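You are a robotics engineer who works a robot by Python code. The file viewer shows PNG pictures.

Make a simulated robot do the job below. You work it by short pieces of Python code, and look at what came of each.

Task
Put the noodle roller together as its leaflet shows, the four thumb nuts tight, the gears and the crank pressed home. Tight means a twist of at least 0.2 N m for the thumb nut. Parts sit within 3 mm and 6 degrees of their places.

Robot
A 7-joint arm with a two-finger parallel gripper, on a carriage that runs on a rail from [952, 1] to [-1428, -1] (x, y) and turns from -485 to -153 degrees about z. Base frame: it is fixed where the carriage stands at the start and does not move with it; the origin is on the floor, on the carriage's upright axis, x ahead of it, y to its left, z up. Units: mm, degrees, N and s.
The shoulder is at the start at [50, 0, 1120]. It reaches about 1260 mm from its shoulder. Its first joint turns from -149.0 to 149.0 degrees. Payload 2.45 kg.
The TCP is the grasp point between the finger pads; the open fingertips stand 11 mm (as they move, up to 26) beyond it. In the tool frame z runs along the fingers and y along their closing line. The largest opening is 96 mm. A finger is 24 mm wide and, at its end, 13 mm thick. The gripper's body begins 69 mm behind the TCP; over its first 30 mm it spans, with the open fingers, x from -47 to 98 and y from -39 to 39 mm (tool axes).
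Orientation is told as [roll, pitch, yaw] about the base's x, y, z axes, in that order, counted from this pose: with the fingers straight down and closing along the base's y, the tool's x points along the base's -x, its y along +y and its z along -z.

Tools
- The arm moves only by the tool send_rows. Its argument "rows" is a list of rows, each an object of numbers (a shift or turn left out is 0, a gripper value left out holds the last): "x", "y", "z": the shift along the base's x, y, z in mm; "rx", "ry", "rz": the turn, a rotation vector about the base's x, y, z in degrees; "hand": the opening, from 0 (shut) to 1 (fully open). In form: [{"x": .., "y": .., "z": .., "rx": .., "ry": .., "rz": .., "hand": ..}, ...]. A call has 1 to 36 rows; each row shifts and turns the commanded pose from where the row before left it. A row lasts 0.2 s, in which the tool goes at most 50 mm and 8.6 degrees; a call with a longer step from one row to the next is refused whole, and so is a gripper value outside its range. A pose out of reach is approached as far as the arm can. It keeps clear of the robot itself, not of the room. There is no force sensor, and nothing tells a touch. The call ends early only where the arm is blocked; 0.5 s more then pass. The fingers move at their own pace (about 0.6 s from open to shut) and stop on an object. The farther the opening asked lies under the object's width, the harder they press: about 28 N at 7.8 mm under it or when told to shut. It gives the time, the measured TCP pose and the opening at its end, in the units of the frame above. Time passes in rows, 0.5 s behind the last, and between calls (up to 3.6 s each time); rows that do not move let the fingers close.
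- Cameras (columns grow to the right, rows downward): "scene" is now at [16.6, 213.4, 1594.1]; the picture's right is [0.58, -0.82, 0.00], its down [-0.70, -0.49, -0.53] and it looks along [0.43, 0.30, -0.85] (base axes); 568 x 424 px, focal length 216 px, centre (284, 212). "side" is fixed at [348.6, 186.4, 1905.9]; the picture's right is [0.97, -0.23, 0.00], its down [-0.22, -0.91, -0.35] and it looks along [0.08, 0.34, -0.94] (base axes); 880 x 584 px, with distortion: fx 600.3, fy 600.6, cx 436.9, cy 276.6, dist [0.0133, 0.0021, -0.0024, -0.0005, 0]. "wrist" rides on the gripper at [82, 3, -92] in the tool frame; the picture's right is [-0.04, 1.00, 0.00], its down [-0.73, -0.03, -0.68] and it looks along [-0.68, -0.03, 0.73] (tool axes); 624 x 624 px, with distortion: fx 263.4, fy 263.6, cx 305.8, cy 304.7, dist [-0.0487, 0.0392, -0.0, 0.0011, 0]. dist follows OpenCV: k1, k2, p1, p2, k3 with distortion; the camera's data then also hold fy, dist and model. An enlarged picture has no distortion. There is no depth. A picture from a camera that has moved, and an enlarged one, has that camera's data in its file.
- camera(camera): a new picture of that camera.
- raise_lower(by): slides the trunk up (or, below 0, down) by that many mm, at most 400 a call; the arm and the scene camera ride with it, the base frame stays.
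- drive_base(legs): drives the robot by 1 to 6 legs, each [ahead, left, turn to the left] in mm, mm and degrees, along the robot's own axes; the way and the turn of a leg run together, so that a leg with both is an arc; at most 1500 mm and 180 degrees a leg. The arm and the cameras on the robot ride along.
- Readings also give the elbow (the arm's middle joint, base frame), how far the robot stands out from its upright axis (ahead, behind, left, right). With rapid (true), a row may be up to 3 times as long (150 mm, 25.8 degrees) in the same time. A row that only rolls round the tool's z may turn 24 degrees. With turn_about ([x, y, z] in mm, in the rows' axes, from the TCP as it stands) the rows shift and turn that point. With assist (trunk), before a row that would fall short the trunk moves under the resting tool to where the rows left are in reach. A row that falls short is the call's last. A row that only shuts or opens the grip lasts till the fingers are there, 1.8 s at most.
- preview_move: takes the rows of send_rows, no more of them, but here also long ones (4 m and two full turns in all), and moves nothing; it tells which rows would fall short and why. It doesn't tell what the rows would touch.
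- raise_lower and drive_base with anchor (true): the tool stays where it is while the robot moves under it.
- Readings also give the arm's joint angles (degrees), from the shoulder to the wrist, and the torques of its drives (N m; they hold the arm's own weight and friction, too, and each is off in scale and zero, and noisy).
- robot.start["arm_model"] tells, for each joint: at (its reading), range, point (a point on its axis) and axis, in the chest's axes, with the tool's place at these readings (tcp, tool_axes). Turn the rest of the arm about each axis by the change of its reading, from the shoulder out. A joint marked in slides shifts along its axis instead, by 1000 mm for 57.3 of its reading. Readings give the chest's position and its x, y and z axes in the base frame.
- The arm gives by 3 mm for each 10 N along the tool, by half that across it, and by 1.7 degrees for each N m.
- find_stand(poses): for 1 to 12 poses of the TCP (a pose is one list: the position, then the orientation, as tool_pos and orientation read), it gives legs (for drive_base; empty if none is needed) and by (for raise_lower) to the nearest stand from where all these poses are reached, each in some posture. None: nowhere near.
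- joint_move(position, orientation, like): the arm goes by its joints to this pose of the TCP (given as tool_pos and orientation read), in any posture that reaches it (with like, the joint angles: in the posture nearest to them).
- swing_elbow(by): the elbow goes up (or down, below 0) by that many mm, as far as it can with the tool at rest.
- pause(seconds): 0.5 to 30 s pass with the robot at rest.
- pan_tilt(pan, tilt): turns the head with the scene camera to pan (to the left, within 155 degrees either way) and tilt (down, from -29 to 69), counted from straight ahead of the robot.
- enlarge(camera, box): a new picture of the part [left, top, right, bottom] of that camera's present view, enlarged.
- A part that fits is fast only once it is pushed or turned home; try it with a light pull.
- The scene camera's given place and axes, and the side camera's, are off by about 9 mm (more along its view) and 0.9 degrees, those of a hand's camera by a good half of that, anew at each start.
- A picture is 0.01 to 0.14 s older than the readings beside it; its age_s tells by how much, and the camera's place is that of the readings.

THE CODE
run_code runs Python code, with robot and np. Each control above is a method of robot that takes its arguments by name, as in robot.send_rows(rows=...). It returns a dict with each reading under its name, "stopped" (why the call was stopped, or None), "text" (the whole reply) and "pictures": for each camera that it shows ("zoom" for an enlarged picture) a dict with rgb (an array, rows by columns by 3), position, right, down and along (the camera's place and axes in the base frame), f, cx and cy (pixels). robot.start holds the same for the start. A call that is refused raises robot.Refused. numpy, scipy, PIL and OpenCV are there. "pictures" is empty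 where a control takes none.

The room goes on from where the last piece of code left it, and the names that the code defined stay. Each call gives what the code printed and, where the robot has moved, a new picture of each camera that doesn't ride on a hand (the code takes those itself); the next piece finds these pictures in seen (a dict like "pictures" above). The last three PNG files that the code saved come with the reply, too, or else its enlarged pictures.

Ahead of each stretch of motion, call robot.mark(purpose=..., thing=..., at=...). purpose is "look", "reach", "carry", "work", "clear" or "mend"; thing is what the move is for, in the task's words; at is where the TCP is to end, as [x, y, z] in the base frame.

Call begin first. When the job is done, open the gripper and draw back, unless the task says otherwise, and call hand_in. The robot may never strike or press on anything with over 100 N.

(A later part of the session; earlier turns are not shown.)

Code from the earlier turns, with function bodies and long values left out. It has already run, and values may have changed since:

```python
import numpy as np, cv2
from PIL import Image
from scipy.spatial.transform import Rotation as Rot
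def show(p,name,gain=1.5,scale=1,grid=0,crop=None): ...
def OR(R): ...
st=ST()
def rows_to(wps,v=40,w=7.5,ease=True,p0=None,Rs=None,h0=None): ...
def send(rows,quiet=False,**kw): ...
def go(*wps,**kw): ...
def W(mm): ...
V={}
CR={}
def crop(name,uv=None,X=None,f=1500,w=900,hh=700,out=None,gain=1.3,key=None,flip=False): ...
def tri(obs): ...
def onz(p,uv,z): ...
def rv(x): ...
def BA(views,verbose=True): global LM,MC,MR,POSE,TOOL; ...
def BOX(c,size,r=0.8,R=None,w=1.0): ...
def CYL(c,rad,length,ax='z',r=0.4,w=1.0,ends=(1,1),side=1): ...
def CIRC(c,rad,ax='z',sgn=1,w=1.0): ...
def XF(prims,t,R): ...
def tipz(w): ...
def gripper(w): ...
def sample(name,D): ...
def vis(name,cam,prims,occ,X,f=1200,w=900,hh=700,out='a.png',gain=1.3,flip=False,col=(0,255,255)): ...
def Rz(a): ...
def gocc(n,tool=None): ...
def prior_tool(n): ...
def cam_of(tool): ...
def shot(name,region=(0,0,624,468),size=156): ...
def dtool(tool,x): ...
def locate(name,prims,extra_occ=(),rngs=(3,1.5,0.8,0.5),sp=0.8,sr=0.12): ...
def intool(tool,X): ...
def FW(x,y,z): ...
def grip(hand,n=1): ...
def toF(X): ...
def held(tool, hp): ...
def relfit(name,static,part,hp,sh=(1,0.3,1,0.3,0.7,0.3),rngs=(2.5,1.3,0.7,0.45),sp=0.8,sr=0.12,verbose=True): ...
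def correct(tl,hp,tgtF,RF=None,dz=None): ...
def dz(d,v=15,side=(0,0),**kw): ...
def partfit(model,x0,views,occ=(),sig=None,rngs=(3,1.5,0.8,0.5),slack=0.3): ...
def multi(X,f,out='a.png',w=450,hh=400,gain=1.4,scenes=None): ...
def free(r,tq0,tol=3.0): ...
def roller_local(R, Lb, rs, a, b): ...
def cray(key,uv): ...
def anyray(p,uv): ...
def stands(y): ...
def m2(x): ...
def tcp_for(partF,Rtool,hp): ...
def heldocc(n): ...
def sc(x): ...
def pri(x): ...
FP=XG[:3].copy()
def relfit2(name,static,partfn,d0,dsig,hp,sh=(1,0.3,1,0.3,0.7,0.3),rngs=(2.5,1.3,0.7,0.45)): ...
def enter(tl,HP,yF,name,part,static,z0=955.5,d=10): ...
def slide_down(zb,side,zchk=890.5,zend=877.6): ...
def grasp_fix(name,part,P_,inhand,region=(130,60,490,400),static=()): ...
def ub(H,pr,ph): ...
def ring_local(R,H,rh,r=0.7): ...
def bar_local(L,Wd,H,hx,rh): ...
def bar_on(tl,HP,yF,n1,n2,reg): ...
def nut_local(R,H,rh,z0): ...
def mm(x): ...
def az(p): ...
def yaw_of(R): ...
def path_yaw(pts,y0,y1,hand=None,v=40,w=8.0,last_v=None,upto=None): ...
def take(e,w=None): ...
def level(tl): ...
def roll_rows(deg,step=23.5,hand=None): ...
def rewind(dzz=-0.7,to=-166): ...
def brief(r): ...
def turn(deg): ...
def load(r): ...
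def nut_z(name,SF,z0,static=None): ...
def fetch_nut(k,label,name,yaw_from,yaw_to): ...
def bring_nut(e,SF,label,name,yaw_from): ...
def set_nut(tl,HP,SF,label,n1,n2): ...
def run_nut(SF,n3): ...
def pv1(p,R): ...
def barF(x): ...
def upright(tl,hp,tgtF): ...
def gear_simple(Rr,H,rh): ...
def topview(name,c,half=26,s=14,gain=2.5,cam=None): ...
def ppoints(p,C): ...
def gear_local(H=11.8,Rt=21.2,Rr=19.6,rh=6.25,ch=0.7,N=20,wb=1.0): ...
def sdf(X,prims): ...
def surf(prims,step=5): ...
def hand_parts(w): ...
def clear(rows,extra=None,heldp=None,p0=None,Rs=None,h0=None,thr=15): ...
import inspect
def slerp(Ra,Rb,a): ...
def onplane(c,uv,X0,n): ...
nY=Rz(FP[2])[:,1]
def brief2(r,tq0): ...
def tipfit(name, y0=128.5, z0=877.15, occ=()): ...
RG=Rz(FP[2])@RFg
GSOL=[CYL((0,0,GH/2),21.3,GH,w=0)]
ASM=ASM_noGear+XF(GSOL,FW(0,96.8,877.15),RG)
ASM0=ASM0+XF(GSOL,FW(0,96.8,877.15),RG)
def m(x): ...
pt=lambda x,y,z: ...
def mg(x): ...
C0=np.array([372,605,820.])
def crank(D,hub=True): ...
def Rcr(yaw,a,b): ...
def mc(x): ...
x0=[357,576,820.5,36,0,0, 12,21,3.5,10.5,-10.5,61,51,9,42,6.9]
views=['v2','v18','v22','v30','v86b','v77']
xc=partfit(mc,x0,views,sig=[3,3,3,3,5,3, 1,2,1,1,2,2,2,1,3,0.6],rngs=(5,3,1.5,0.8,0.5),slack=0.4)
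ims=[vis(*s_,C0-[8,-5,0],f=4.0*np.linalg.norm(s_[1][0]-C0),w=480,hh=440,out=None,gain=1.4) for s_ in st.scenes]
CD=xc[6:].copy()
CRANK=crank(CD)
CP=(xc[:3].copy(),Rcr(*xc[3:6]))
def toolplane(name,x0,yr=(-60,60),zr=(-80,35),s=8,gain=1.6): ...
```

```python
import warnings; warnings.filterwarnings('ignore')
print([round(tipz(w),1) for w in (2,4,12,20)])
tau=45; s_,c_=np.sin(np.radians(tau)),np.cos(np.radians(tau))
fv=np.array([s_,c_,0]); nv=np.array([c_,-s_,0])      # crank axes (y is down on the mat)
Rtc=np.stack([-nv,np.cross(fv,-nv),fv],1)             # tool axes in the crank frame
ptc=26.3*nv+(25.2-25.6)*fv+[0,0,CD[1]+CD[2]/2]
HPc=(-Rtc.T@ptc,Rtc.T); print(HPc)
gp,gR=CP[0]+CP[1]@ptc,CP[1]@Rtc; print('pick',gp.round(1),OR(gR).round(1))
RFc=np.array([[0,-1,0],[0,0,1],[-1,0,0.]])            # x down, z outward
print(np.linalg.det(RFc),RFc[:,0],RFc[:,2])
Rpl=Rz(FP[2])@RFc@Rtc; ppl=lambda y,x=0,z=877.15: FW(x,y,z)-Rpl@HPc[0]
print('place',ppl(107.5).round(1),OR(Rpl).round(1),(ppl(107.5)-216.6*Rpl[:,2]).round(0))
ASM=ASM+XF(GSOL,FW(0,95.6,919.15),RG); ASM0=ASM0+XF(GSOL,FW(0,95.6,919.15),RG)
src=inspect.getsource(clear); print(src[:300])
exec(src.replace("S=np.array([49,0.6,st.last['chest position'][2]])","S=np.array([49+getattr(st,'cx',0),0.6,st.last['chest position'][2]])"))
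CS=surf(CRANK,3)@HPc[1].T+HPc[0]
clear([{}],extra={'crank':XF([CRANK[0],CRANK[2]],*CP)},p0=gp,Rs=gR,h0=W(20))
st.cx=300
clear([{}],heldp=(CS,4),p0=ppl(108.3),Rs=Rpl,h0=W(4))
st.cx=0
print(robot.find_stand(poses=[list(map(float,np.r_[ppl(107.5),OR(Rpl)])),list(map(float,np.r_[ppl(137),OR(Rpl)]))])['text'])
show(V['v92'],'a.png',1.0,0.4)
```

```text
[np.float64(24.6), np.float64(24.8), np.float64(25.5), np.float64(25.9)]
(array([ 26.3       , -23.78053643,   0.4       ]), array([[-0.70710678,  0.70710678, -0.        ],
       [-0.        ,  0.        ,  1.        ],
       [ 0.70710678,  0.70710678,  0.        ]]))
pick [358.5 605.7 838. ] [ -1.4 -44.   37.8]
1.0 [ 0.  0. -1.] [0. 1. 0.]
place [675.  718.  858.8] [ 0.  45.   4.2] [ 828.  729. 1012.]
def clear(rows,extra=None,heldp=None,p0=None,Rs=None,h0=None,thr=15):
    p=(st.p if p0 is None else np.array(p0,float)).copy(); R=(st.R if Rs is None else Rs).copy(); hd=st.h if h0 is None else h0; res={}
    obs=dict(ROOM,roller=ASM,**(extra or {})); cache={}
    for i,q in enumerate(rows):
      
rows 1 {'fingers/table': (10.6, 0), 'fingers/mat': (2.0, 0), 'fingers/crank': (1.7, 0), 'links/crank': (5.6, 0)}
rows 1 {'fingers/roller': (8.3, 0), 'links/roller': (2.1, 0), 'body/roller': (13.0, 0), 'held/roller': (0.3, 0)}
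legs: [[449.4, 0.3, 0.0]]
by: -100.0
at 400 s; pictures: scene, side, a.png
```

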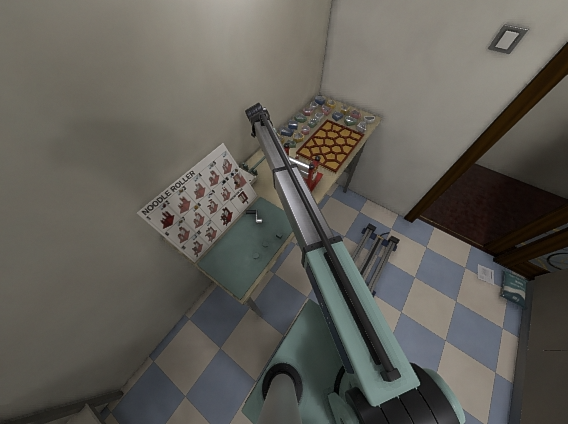

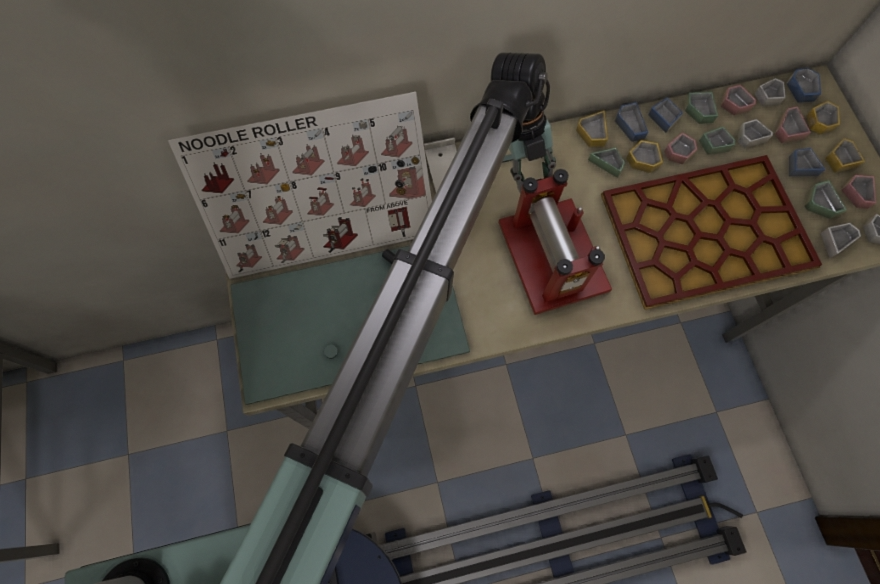

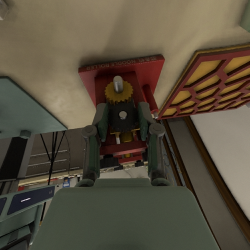

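```python
def jq(p,R,cx=0,cz=1201.7):
    Wc=p-216.6*R[:,2]; a=np.arctan2(Wc[1]-0.6,Wc[0]-cx-49); S=np.array([cx+49,0.6,cz]); d_=Wc-S; L=np.linalg.norm(d_); d_/=L
    side=np.array([-np.sin(a),np.cos(a),0]); up=np.cross(d_,side); z=R[:,2]
    bend=np.degrees(np.arccos(z@d_)); j5=np.degrees(np.arctan2(z@side,-z@up))
    return np.round([-np.degrees(a),90+np.degrees(np.arcsin(d_[2])),L,j5,-bend],1)
print(jq(st.p,st.R),st.last['joint angles'])
for cx in (250,300,380,450):
    P_=[ppl(107.5)-[cx,0,0],ppl(137)-[cx,0,0]]
    print(cx,jq(ppl(107.5),Rpl,cx),robot.find_stand(poses=[list(map(float,np.r_[p,OR(Rpl)])) for p in P_])['text'].replace('\n',' '),pv1(P_[0],Rpl))
print(jq(gp,gR))
show(V['v92'],'a.png',1.0,0.4)
```

```text
[-53.7  86.2 967.  -19.9 -97.3] [-53.7, 86.0, 14.5, 14.5, -19.9, -97.1, 141.0]
250 [ -54.    78.1  920.1   34.5 -107.5] legs: [[224.4, 0.1, 0.0]] by: 0.0 every row is in reach
300 [ -56.7   77.7  892.3   35.6 -105.7] legs: [[149.4, 0.1, 0.0]] by: -100.0 every row is in reach
380 [ -61.3   77.1  852.1   37.5 -102.5] legs: [[74.4, 0.0, 0.0]] by: -100.0 every row is in reach
450 [-65.7  76.7 821.6  39.1 -99.5] legs: [] by: -100.0 every row is in reach
[-70.1  69.3 588.  -39.8 -37.7]
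at 400 s; pictures: scene, side, a.png
```

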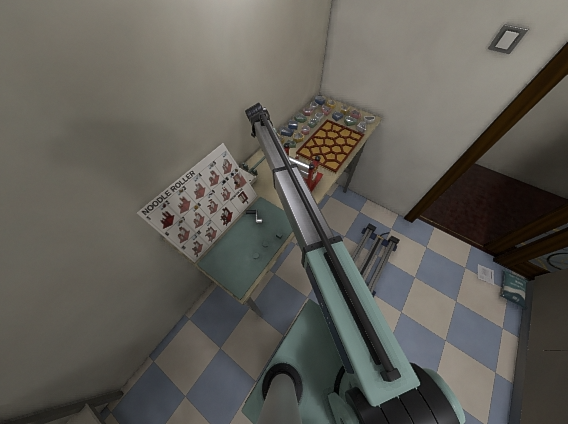

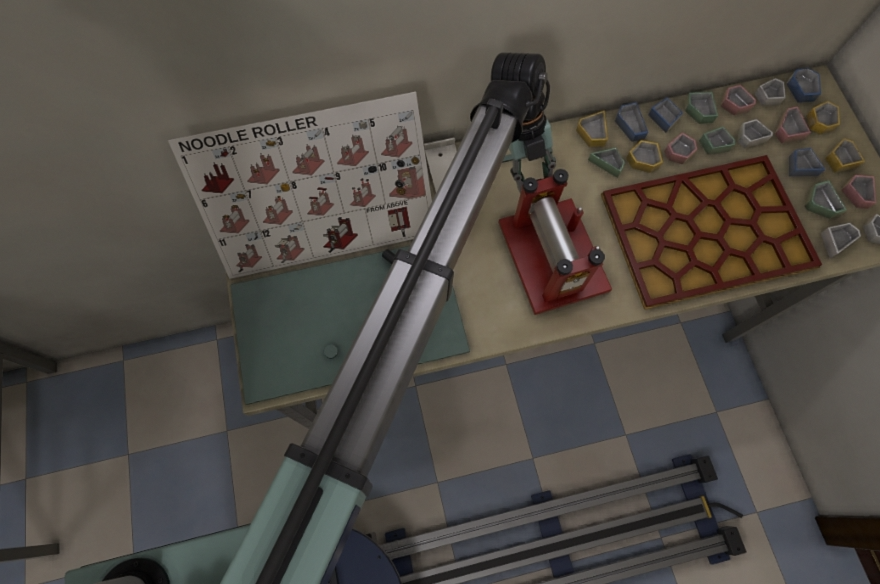

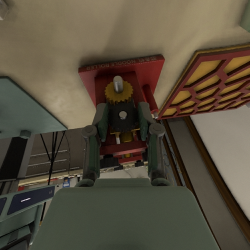

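```python
R_0=st.R.copy(); p0=st.p.copy()
gRc=gR
hov=gp-gR[:,2]*20+[0,0,12]+[-0.5,1.0,1.8]
wps=[(p0-st.R[:,2]*36+nY*3,None,None,22),(p0+[-35,32,62],slerp(R_0,gRc,0.04),None,35),([560,705,1000],slerp(R_0,gRc,0.3),W(40)),([440,625,975],slerp(R_0,gRc,0.72),W(24)),(hov+[6,-2,38],gRc,W(22)),(hov,gRc,W(22),20)]
rows=rows_to(wps,v=42,w=8,h0=W(52))
CRK={'crank':XF(CRANK[:3],*CP)}
clear(rows,extra=CRK,h0=W(52),thr=25)
print(robot.preview_move(rows=rows)['text'])
p=p0.copy();R=R_0.copy()
for q in rows:
    p=p+[q['x'],q['y'],q['z']];R=rv([q['rx'],q['ry'],q['rz']])@R
print(jq(p,R))
show(V['v92'],'a.png',1.0,0.4)
```

```text
rows 21 {'camera/leaflet': (11.9, 7), 'fingers/roller': (6.4, 0), 'links/roller': (18.0, 0), 'fingers/crank': (12.5, 20)}
every row is in reach
[-71.   71.6 568.5 -38.5 -40. ]
at 400 s; pictures: scene, side, a.png
```

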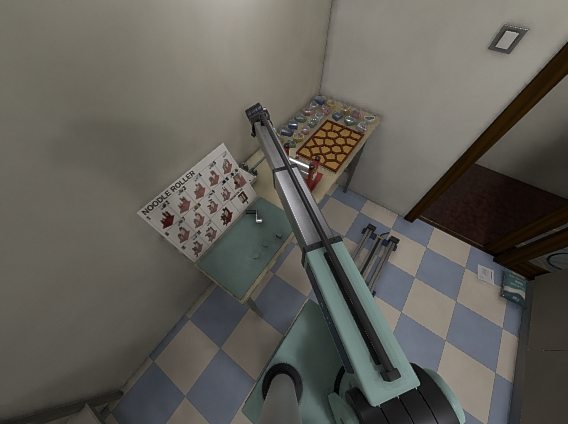

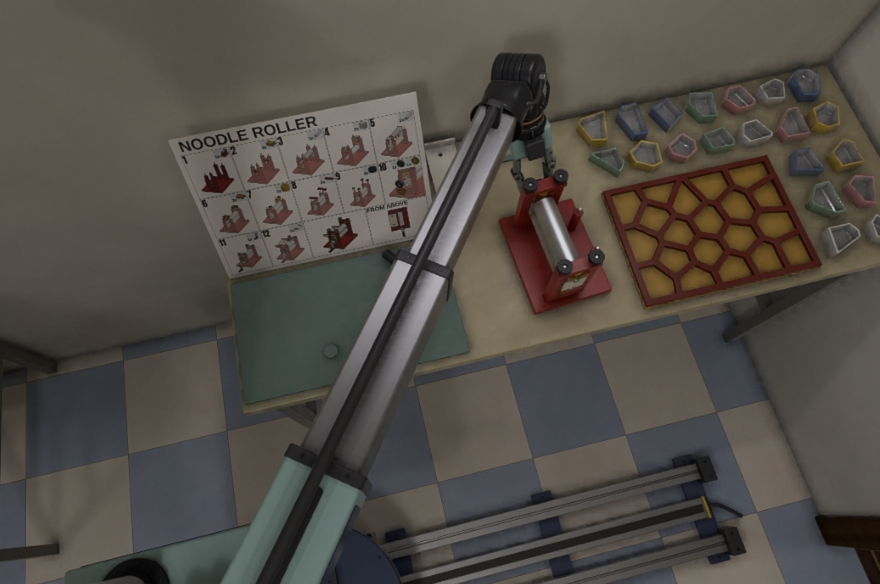

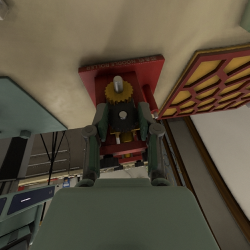

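```python
wps=[(p0-st.R[:,2]*36+nY*3,None,None,22),(p0+[-30,28,72],slerp(R_0,gRc,0.04),None,35),([565,675,1015],slerp(R_0,gRc,0.3),W(40)),([455,595,975],slerp(R_0,gRc,0.72),W(24)),(hov+[8,-4,38],gRc,W(22)),(hov,gRc,W(22),20)]
rows=rows_to(wps,v=42,w=8,h0=W(52))
clear(rows,extra=CRK,h0=W(52),thr=35)
show(V['v92'],'a.png',1.0,0.4)
```

```text
rows 21 {'fingers/mat': (30.1, 20), 'wrist/wall': (33.8, 2), 'fingers/roller': (6.4, 0), 'links/roller': (18.0, 0), 'fingers/crank': (12.5, 20)}
at 400 s; pictures: a.png
```

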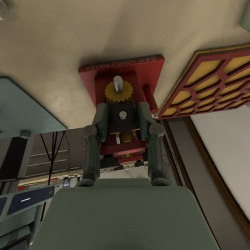

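```python
robot.mark(purpose='clear',thing='black gear',at=[float(v) for v in wps[1][0]])
r=send([dict(hand=W(52)),dict(hand=W(52))],quiet=True); print(r['gripper_width'])
assert r['gripper_width']>48
robot.mark(purpose='reach',thing='crank',at=[float(v) for v in gp])
r=send(rows)
shot('v93',(130,60,490,400))
tl=locate('v93',XF(CRANK,*CP),sp=1.0)
print('tcp in crank frame',(CP[1].T@(tl[0]-CP[0])).round(2))
vis('v93',POSE['v93'],XF(CRANK,*CP),gocc('v93'),CP[0]+CP[1]@[15,-10,24],f=900,w=900,hh=800,out='b.png',gain=1.5)
show(V['v93'],'a.png',1.4,1.5)
```

```text
52.3
t 405.3 pos [347.0, 596.2, 865.6] ori [-2.1, -44.0, 39.0] w 22.3 | err [ 0.2 -2.4 -0.6] [-0.39 -0.32  0.71] | q [-71.0, 71.4, 3.1, 3.1, -38.7, -39.8, 56.3] tq [1.58, 19.86, -9.09, -8.78, -0.68, 0.41, -0.2] chest z 1200.8
   v93 pts 195 / 203 med|e| 0.08
v93 tcp [347.49 597.02 863.43] [ -2.1  -43.97  39.01] vs prior [ 0.45  0.42 -1.7   0.    0.02  0.01] sd [0.29 0.21 0.16 0.09 0.11 0.09] vs cmd [ 0.72 -1.56 -2.73] [-0.42 -0.29  0.72]
tcp in crank frame [  3.83 -44.07  23.01]
at 405 s; pictures: scene, side, b.png, a.png
```

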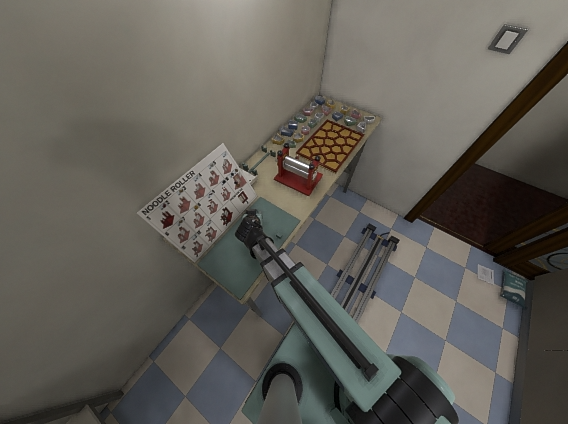

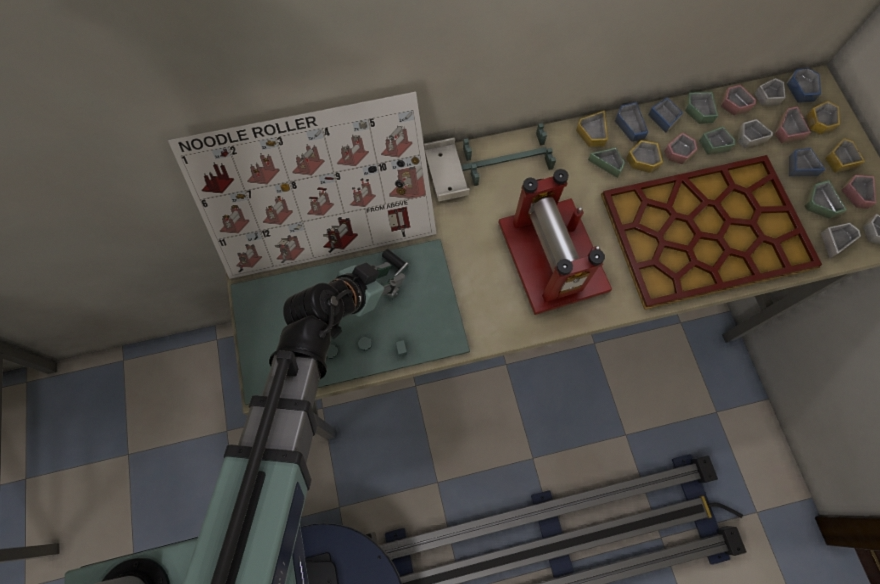

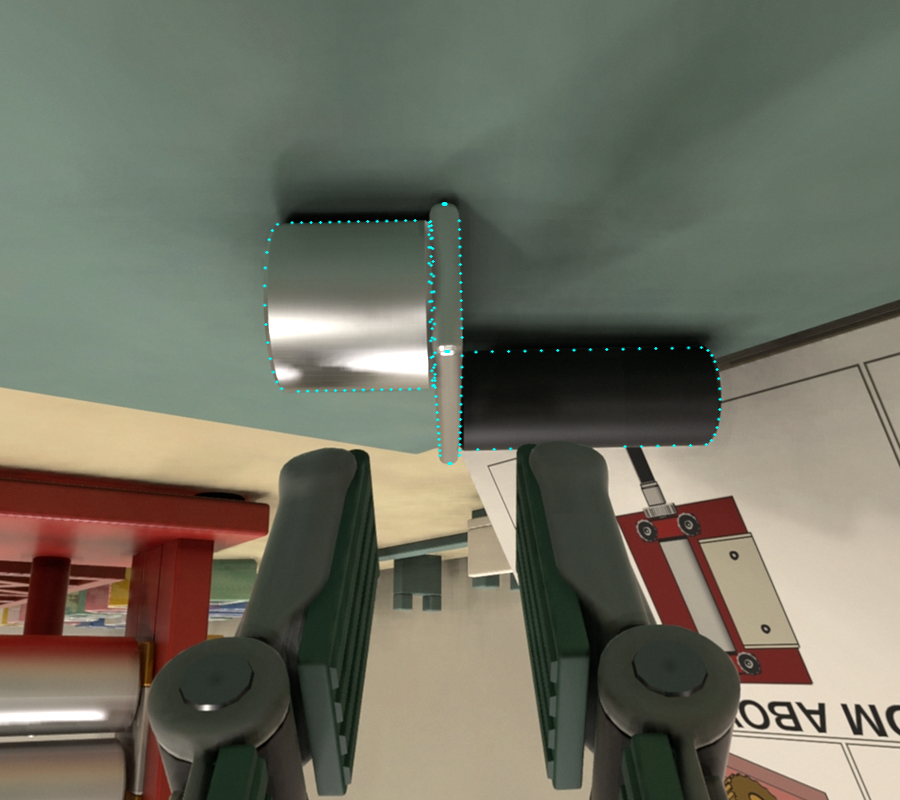

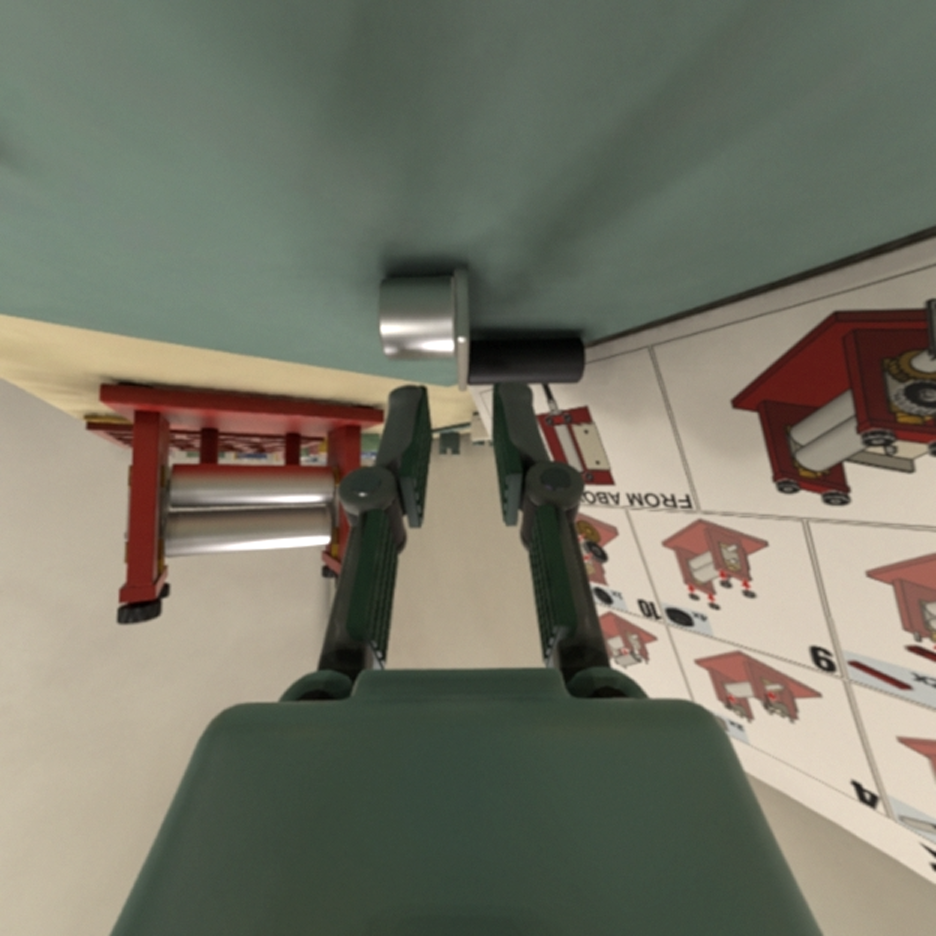

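```python
dR=gR@tl[1].T; e=gp-tl[0]; print(e.round(2))
e1=e-gR[:,2]*2+[0,0,3]
rows=rows_to([(st.p+e1*[0.8,0.8,0.45],dR@st.R,W(16)),(st.p+e1,None,None)],v=9)
clear(rows,extra={'crank':XF([CRANK[0],CRANK[2]],*CP)},p0=tl[0],Rs=tl[1])
tq0=np.array(st.last['joint torques'])
r=send(rows); print((np.array(r['joint torques'])-tq0).round(2))
shot('v94',(180,150,470,400))
tl=locate('v94',XF(CRANK,*CP),sp=1.2)
print('tcp in crank frame',(CP[1].T@(tl[0]-CP[0])).round(2),ptc.round(2),np.degrees(Rot.from_matrix(CP[1].T@tl[1]@Rtc.T).as_rotvec()).round(2))
vis('v94',POSE['v94'],XF(CRANK,*CP),gocc('v94'),CP[0]+CP[1]@[15,-10,24],f=900,w=900,hh=800,out='b.png',gain=1.5)
```

```text
[ 11.05   8.68 -25.45]
rows 4 {'fingers/mat': (6.6, 3), 'fingers/crank': (4.5, 3), 'links/crank': (10.1, 3)}
t 406.5 pos [355.9, 606.1, 843.2] ori [-1.5, -44.1, 37.8] w 16.5 | err [-0.8 -0.3 -1.9] [-0.41 -0.42  0.65] | q [-70.4, 69.8, 3.6, 3.6, -39.7, -38.3, 58.1] tq [1.43, 20.17, -10.12, -9.59, -0.77, 0.41, -0.05] chest z 1200.8
[-0.15  0.31 -1.03 -0.81 -0.09  0.    0.15]
   v94 pts 166 / 213 med|e| 0.14
v94 tcp [356.49 605.82 842.37] [ -1.44 -44.06  37.88] vs prior [ 0.52 -0.41 -0.81 -0.01  0.03  0.09] sd [0.26 0.19 0.09 0.08 0.11 0.09] vs cmd [-0.2  -0.63 -2.78] [-0.4  -0.35  0.78]
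tcp in crank frame [ 16.67 -23.27  25.03] [ 18.31 -18.88  23.78] [-0.03 -0.05 -0.06]
at 407 s; pictures: scene, side, b.png
```

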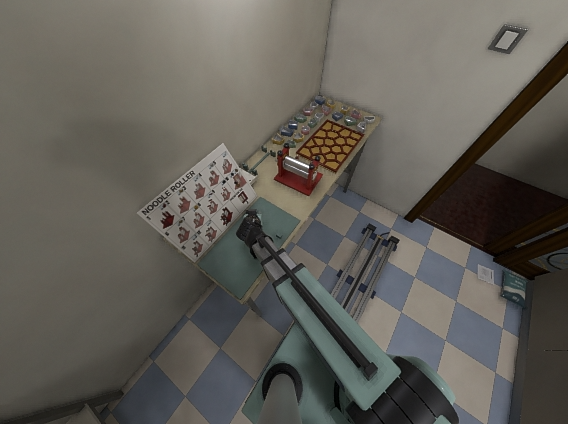

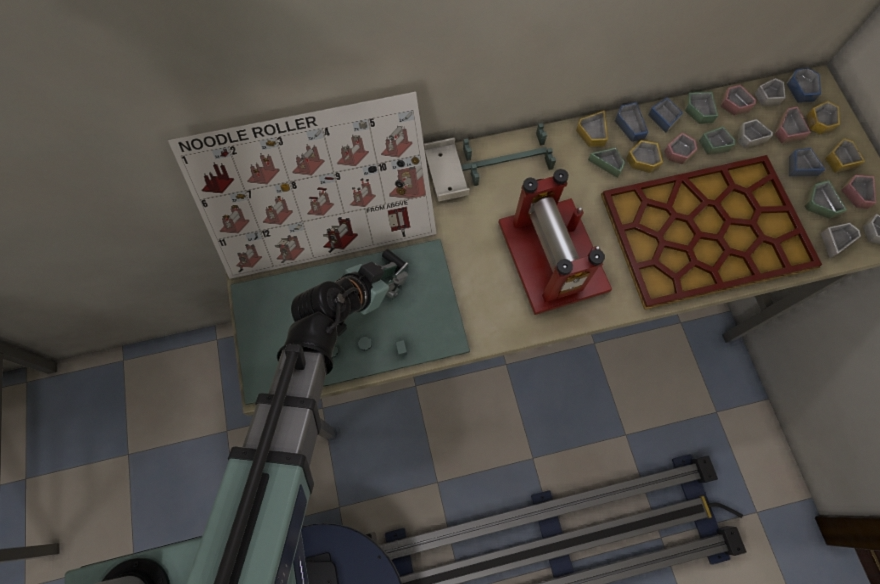

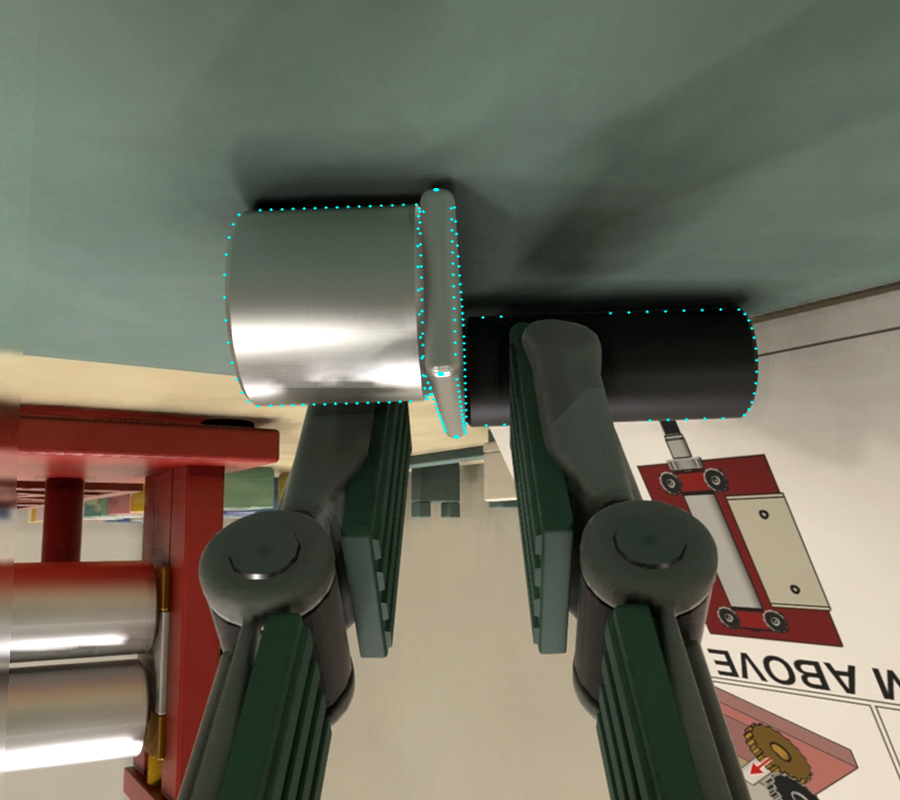

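```python
views=['v2','v18','v22','v30','v86b','v93','v94']
xc2=partfit(mc,xc,views,sig=[1,1,1,1,1,1, .5,.5,.5,.5,.5,.5,.5,.5,1,0.3],rngs=(1.5,0.8,0.5,0.35),slack=0.6)
sc2=st.scenes
ims=[vis(*s_,xc2[:3]+Rcr(*xc2[3:6])@[10,0,30],f=7.0*np.linalg.norm(s_[1][0]-C0),w=700,hh=500,out=None,gain=1.4) for s_ in sc2[-2:]]
Image.fromarray(np.vstack(ims)).save('a.png')
CP2=(xc2[:3].copy(),Rcr(*xc2[3:6]))
tl2=(tl[0]+sc2[-1][1][0]-POSE['v94'][0],tl[1])
print('tcp in crank frame',(CP2[1].T@(tl2[0]-CP2[0])).round(2),np.degrees(Rot.from_matrix(CP2[1].T@tl2[1]@Rtc.T).as_rotvec()).round(2))
```

```text
v2 pts 210 / 219 med|e| 0.07
   v18 pts 225 / 252 med|e| 0.07
   v22 pts 147 / 169 med|e| 0.08
   v30 pts 224 / 250 med|e| 0.07
   v86b pts 202 / 211 med|e| 0.07
   v93 pts 194 / 203 med|e| 0.05
   v94 pts 166 / 214 med|e| 0.04
fit [358.16 575.31 819.92  36.58  -1.34   0.84  11.95  21.95   3.88  10.78 -10.66  61.9   51.96   9.87  49.71   6.96] sd [0.24 0.26 0.29 0.07 0.12 0.11 0.03 0.08 0.07 0.07 0.11 0.13 0.13 0.05 0.13 0.07] slack [ 0.2  0.1 -0.2 -0.2 -0.   0.7 -0.5 -0.6  0.3  0.  -0.2 -0.5  0.1  0.4 -0.3  0.2  0.3 -0.   0.1  0.   0. ]
tcp in crank frame [ 16.59 -23.32  24.95] [ 0.3  -0.28  0.09]
at 407 s; pictures: a.png
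```

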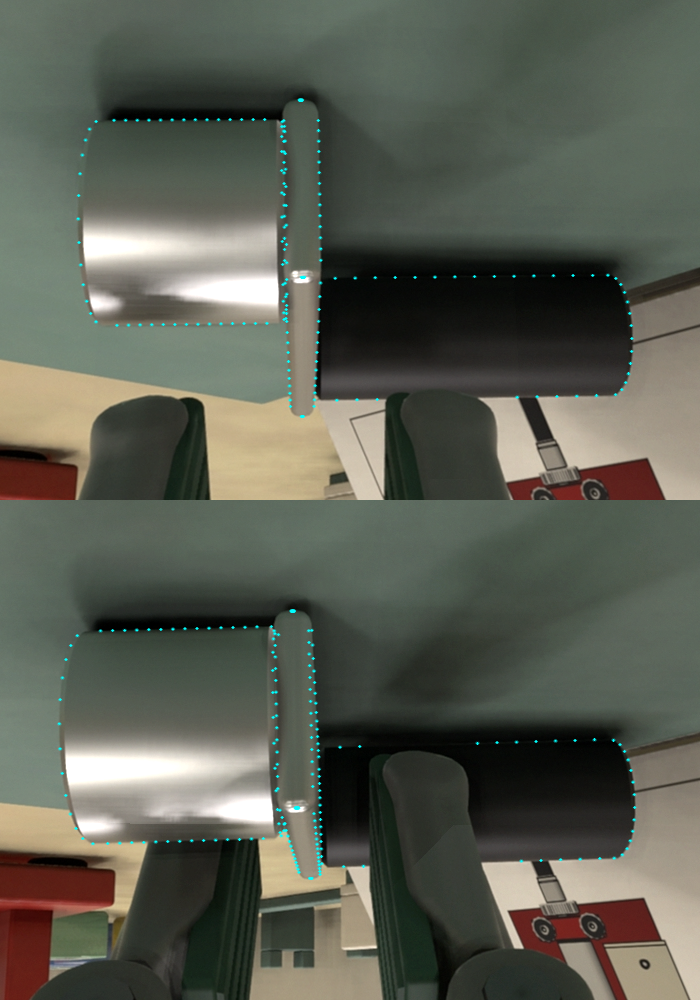

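```python
CD=xc2[6:].copy(); CRANK=crank(CD); CP=CP2
ptc=26.3*nv+(25.2-25.6)*fv+[0,0,CD[1]+CD[2]/2]; HPc=(-Rtc.T@ptc,Rtc.T)
gp,gR=CP[0]+CP[1]@ptc,CP[1]@Rtc
e=gp-tl2[0]; print(e.round(2))
tq0=np.array(st.last['joint torques'])
r=go((st.p+e,(gR@tl2[1].T)@st.R,W(12)),v=3,quiet=True); print((np.array(r['joint torques'])-tq0).round(2))
r=grip(0); print((np.array(r['joint torques'])-tq0).round(2))
shot('v95',(180,150,470,400))
tl,HP=relfit('v95',[],CRANK,HPc,sh=(1,0.4,1,0.7,1.0,0.7),sp=0.05,sr=0.01)
print('crank pose change',(CP[1].T@(held(tl,HP)[0]-CP[0])).round(2))
vis(*st.scene,held(tl,HP)[0]+CP[1]@[15,-10,24],f=900,w=900,hh=800,out='a.png',gain=1.5)
```

```text
[ 2.03  0.06 -4.44]
[ 0.24  0.73  0.06 -0.28  0.02 -0.13 -0.15]
t 408.4 pos [357.3, 605.0, 839.1] ori [-2.1, -44.0, 37.8] w 4.3 | err [-1.4 -1.5 -1.6] [-0.63 -0.34  0.51] | q [-70.5, 69.5, 3.7, 3.7, -40.5, -38.7, 58.8] tq [1.7, 20.42, -10.06, -10.27, -0.74, 0.3, -0.18] chest z 1200.8
[ 0.27  0.25  0.06 -0.68  0.03 -0.11 -0.13]
   v95 pts 154 / 178 med|e| 0.03
v95 tcp [357.17 605.14 839.33] [ -2.09 -44.03  37.79] vs prior [ 0.  0.  0. -0. -0. -0.] vs cmd [-1.55 -1.36 -1.38] [-0.61 -0.36  0.51]
  in hand [ 26.15 -24.03   1.21] change [-0.15 -0.14  0.81 -0.09 -0.31 -0.05] sd [0.05 0.05 0.05 0.01 0.01 0.01 0.24 0.08 0.35 0.21 0.21 0.19]
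  part in frame [-308.6    11.8   820.91] [-91.47   0.64  32.2 ]
crank pose change [-1.09 -0.98  0.08]
at 408 s; pictures: scene, side, a.png
```

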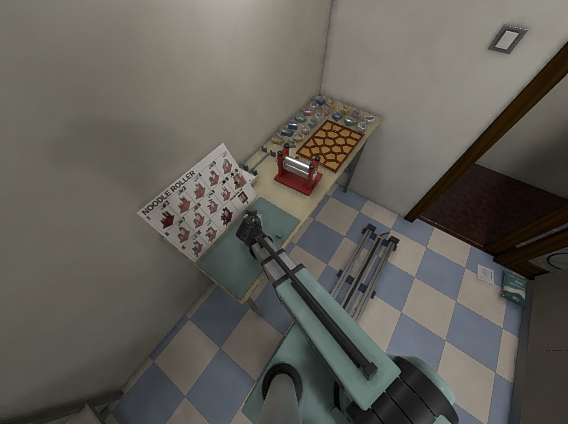

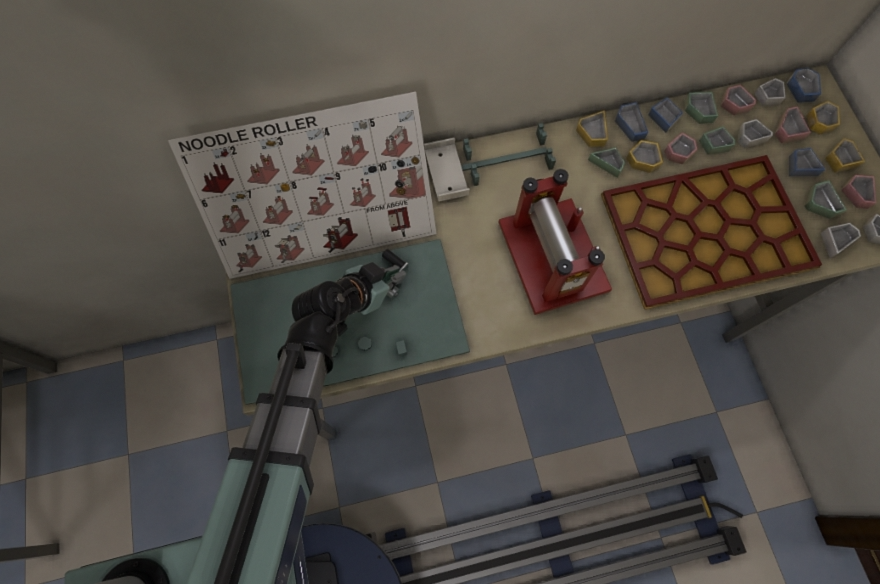

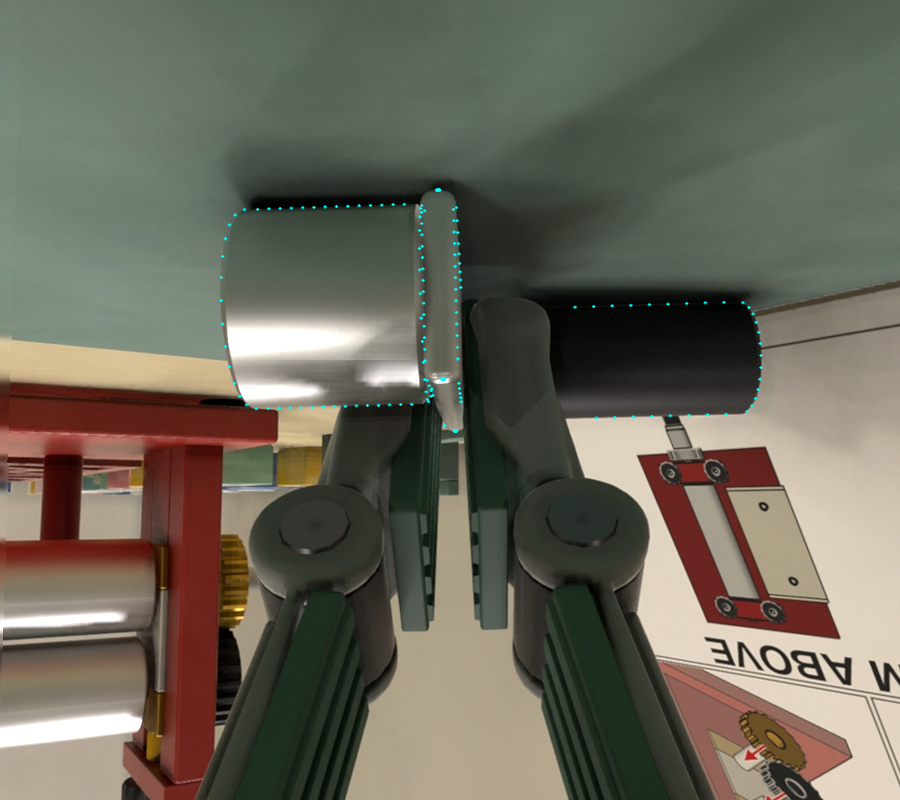

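```python
CS=surf(CRANK,3)@HP[1].T+HP[0]
Rpl=Rz(FP[2])@RFc@HP[1].T; ppl=lambda y,x=0,z=877.15: FW(x,y,z)-Rpl@HP[0]
print(OR(Rpl),ppl(135))
R_0=st.R.copy()
Rm=slerp(R_0,Rpl,0.68); pm=np.array([385,675,1055.])
wps=[(st.p+[-3,-3,35],None,None,22),([360,615,940],slerp(R_0,Rpl,0.2),None),(pm,Rm,None)]
rows=rows_to(wps,v=42,w=8)
clear(rows,heldp=(CS,4),thr=45); print(robot.preview_move(rows=rows)['text'],jq(pm,Rm))
for k in range(0,301,50):
    st.cx=k; clear([{}],heldp=(CS,4),p0=pm+[k,0,0],Rs=Rm,thr=60)
st.cx=300
wps2=[(ppl(142,14,960),slerp(Rm,Rpl,0.85),None),(ppl(139,2,895),Rpl,None,30),(ppl(136,0,879),Rpl,None,15)]
rows2=rows_to(wps2,v=40,w=8,p0=pm+[300,0,0],Rs=Rm)
clear(rows2,heldp=(CS,4),p0=pm+[300,0,0],Rs=Rm,thr=30)
st.cx=0
show(V['v95'],'a.png',1.0,0.4)
```

```text
[-0.14575406 45.30691224  4.14435114] [673.34868187 745.69466712 859.36835153]
rows 11 {'fingers/table': (25.8, 0), 'camera/table': (38.3, 0), 'held/table': (21.3, 0), 'fingers/mat': (17.2, 0), 'links/mat': (43.1, 0), 'camera/mat': (29.7, 0), 'held/mat': (12.7, 0), 'held/leaflet': (27.6, 0), 'camera/props': (30.1, 0)}
every row is in reach [ -59.1   94.4  784.2   16.  -102.3]
rows 1 {}
rows 1 {}
rows 1 {}
rows 1 {}
rows 1 {'fingers/roller': (53.8, 0), 'held/roller': (40.5, 0)}
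rows 1 {'fingers/roller': (47.2, 0), 'held/roller': (22.7, 0)}
rows 1 {'fingers/roller': (47.2, 0), 'held/roller': (22.7, 0)}
rows 8 {'held/table': (17.1, 7), 'held/stands': (25.9, 7), 'fingers/roller': (13.1, 1), 'links/roller': (17.7, 7), 'held/roller': (8.2, 7)}
at 408 s; pictures: scene, side, a.png
```

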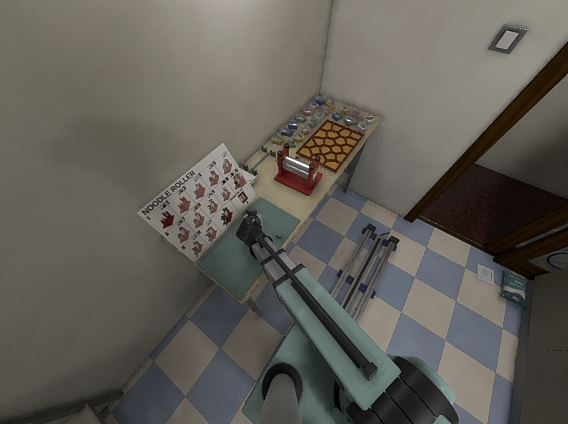

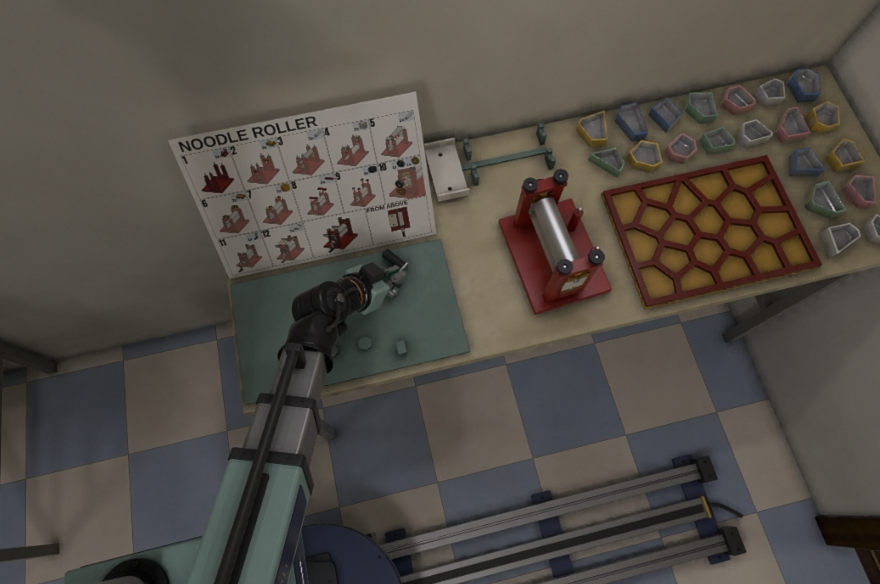

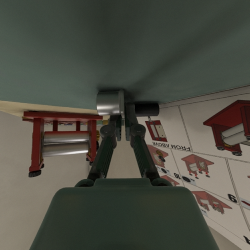

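```python
pm=np.array([385,690,1075.])
wps=[(st.p+[-3,-3,35],None,None,22),([360,615,940],slerp(R_0,Rpl,0.2),None),(pm,Rm,None)]
rows=rows_to(wps,v=42,w=8)
clear(rows,heldp=(CS,4),thr=45)
robot.mark(purpose='carry',thing='crank',at=[float(v) for v in ppl(107.5)])
r=send(rows); assert r['stopped'] is None and r['gripper_width']>2.5
ra=r
r=robot.drive_base(legs=[[300,0,0]]); print(r['text'])
dch=np.array(r['chest position'])-np.array(ra['chest position']); dtp=np.array(r['tool_pos'])-np.array(ra['tool_pos']); print(dch,dtp)
st.last=r; st.p=st.p+(dch+dtp)/2*[1,1,0]; st.cx=float(r['chest position'][0])
shot('v96',(180,150,470,400))
show(V['v96'],'a.png',1.4,1.5)
```

```text
rows 11 {'fingers/table': (25.8, 0), 'camera/table': (38.3, 0), 'held/table': (21.3, 0), 'fingers/mat': (17.2, 0), 'links/mat': (43.1, 0), 'camera/mat': (29.7, 0), 'held/mat': (12.7, 0), 'held/leaflet': (27.6, 0), 'camera/props': (30.1, 0)}
t 411.2 pos [384.2, 689.6, 1073.0] ori [5.7, 16.5, 16.3] w 4.3 | err [-0.8 -0.4 -2. ] [ 0.21 -0.25  0.73] | q [-59.9, 95.6, 9.6, 9.6, 15.8, -103.2, 47.0] tq [1.74, 30.28, 3.77, 3.11, 0.27, -0.29, -0.12] chest z 1200.8
time: 413.5
tool_pos: [674.8, 691.3, 1072.3]
orientation: [5.5, 16.9, 16.7]
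gripper_width: 4.3
joint angles: [-59.9, 95.6, 9.7, 9.7, 15.9, -103.6, 47.1]
joint torques: [2.02, 29.8, 3.24, 3.14, 0.31, -0.29, -0.12]
elbow: [690.1, 602.8, 1269.1]
trunk travel left (down, up): [-706.0, 4.0]
robot x, y, heading: [295.5, 1.2, 0.2]
stands out: [867.0, 1934.0, 738.0, 218.0]
chest position: [295.6, 0.5, 1201.1]
chest axes: [[1.0, 0.0056, -0.0002], [-0.0056, 1.0, -0.0001], [0.0002, 0.0001, 1.0]]
head pan, tilt: [35.1, 58.3]
[294.6   0.9   0.3] [290.6   1.7  -0.7]
at 413 s; pictures: scene, side, a.png
```

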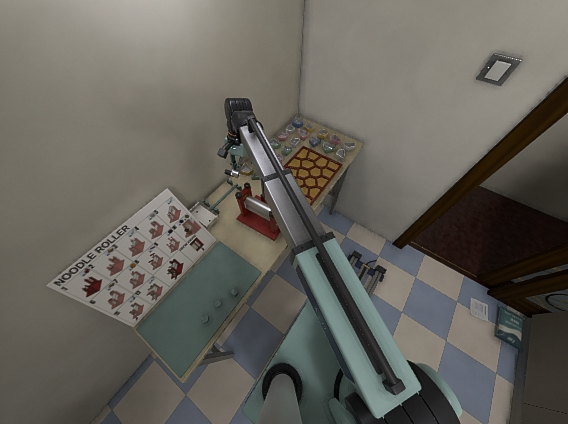

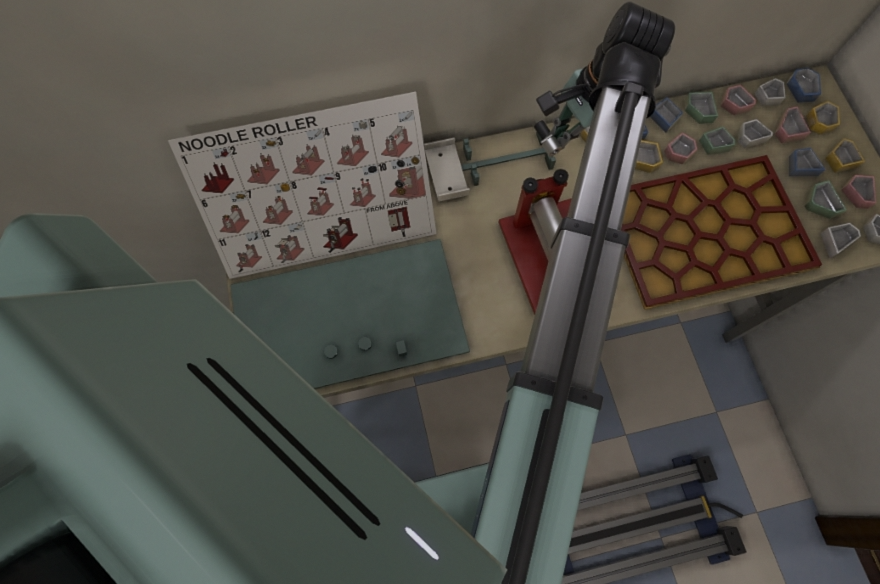

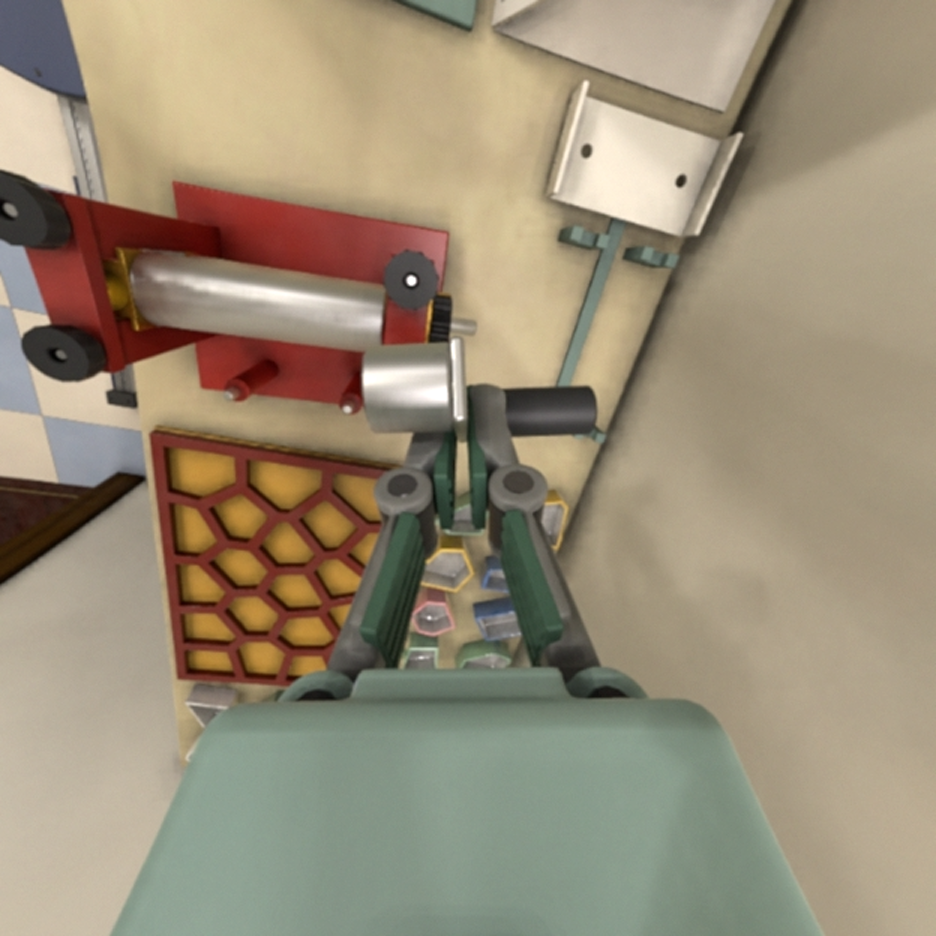

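```python
st.p=st.p+[-2,0.4,0]; st.R=Rz(0.32)@st.R
shot('v96',(100,30,520,400),size=110)
tl,HP2=relfit('v96',ASM0,CRANK,HP,sh=(0.4,0.3,0.4,0.4,0.8,0.4),sp=1.5,sr=0.15)
vis(*st.scene,FW(0,60,900),f=800,w=1100,hh=800,out='a.png',gain=1.4)
wps2=[([690,742,1010],slerp(st.R,Rpl,0.4),None),(ppl(142,10,945),slerp(st.R,Rpl,0.88),None),(ppl(140,2,897),Rpl,None,30),(ppl(137,0,879),Rpl,None,15)]
rows2=rows_to(wps2,v=40,w=8)
clear(rows2,heldp=(CS,4),thr=30); print(robot.preview_move(rows=rows2)['text'])
```

```text
v96 pts 398 / 424 med|e| 0.08
v96 tcp [ 675.21  692.07 1072.14] [ 5.44 16.79 16.68] vs prior [ 0.47 -0.18  0.13 -0.04 -0.08  0.04] vs cmd [-0.39  0.37 -2.86] [-0.12 -0.05  0.87]
  in hand [ 25.96 -23.82   1.29] change [-0.19  0.21  0.08  0.39  0.23  0.07] sd [0.45 0.34 0.45 0.09 0.09 0.08 0.17 0.07 0.24 0.19 0.22 0.18]
  part in frame [  -3.03   76.78 1076.24] [-79.7   61.38  20.03]
rows 9 {'held/table': (17.1, 8), 'held/stands': (25.0, 8), 'fingers/roller': (17.9, 7), 'links/roller': (18.3, 8), 'held/roller': (9.0, 7), 'arm/roller': (29.6, 8)}
every row is in reach
at 413 s; pictures: scene, side, a.png
```

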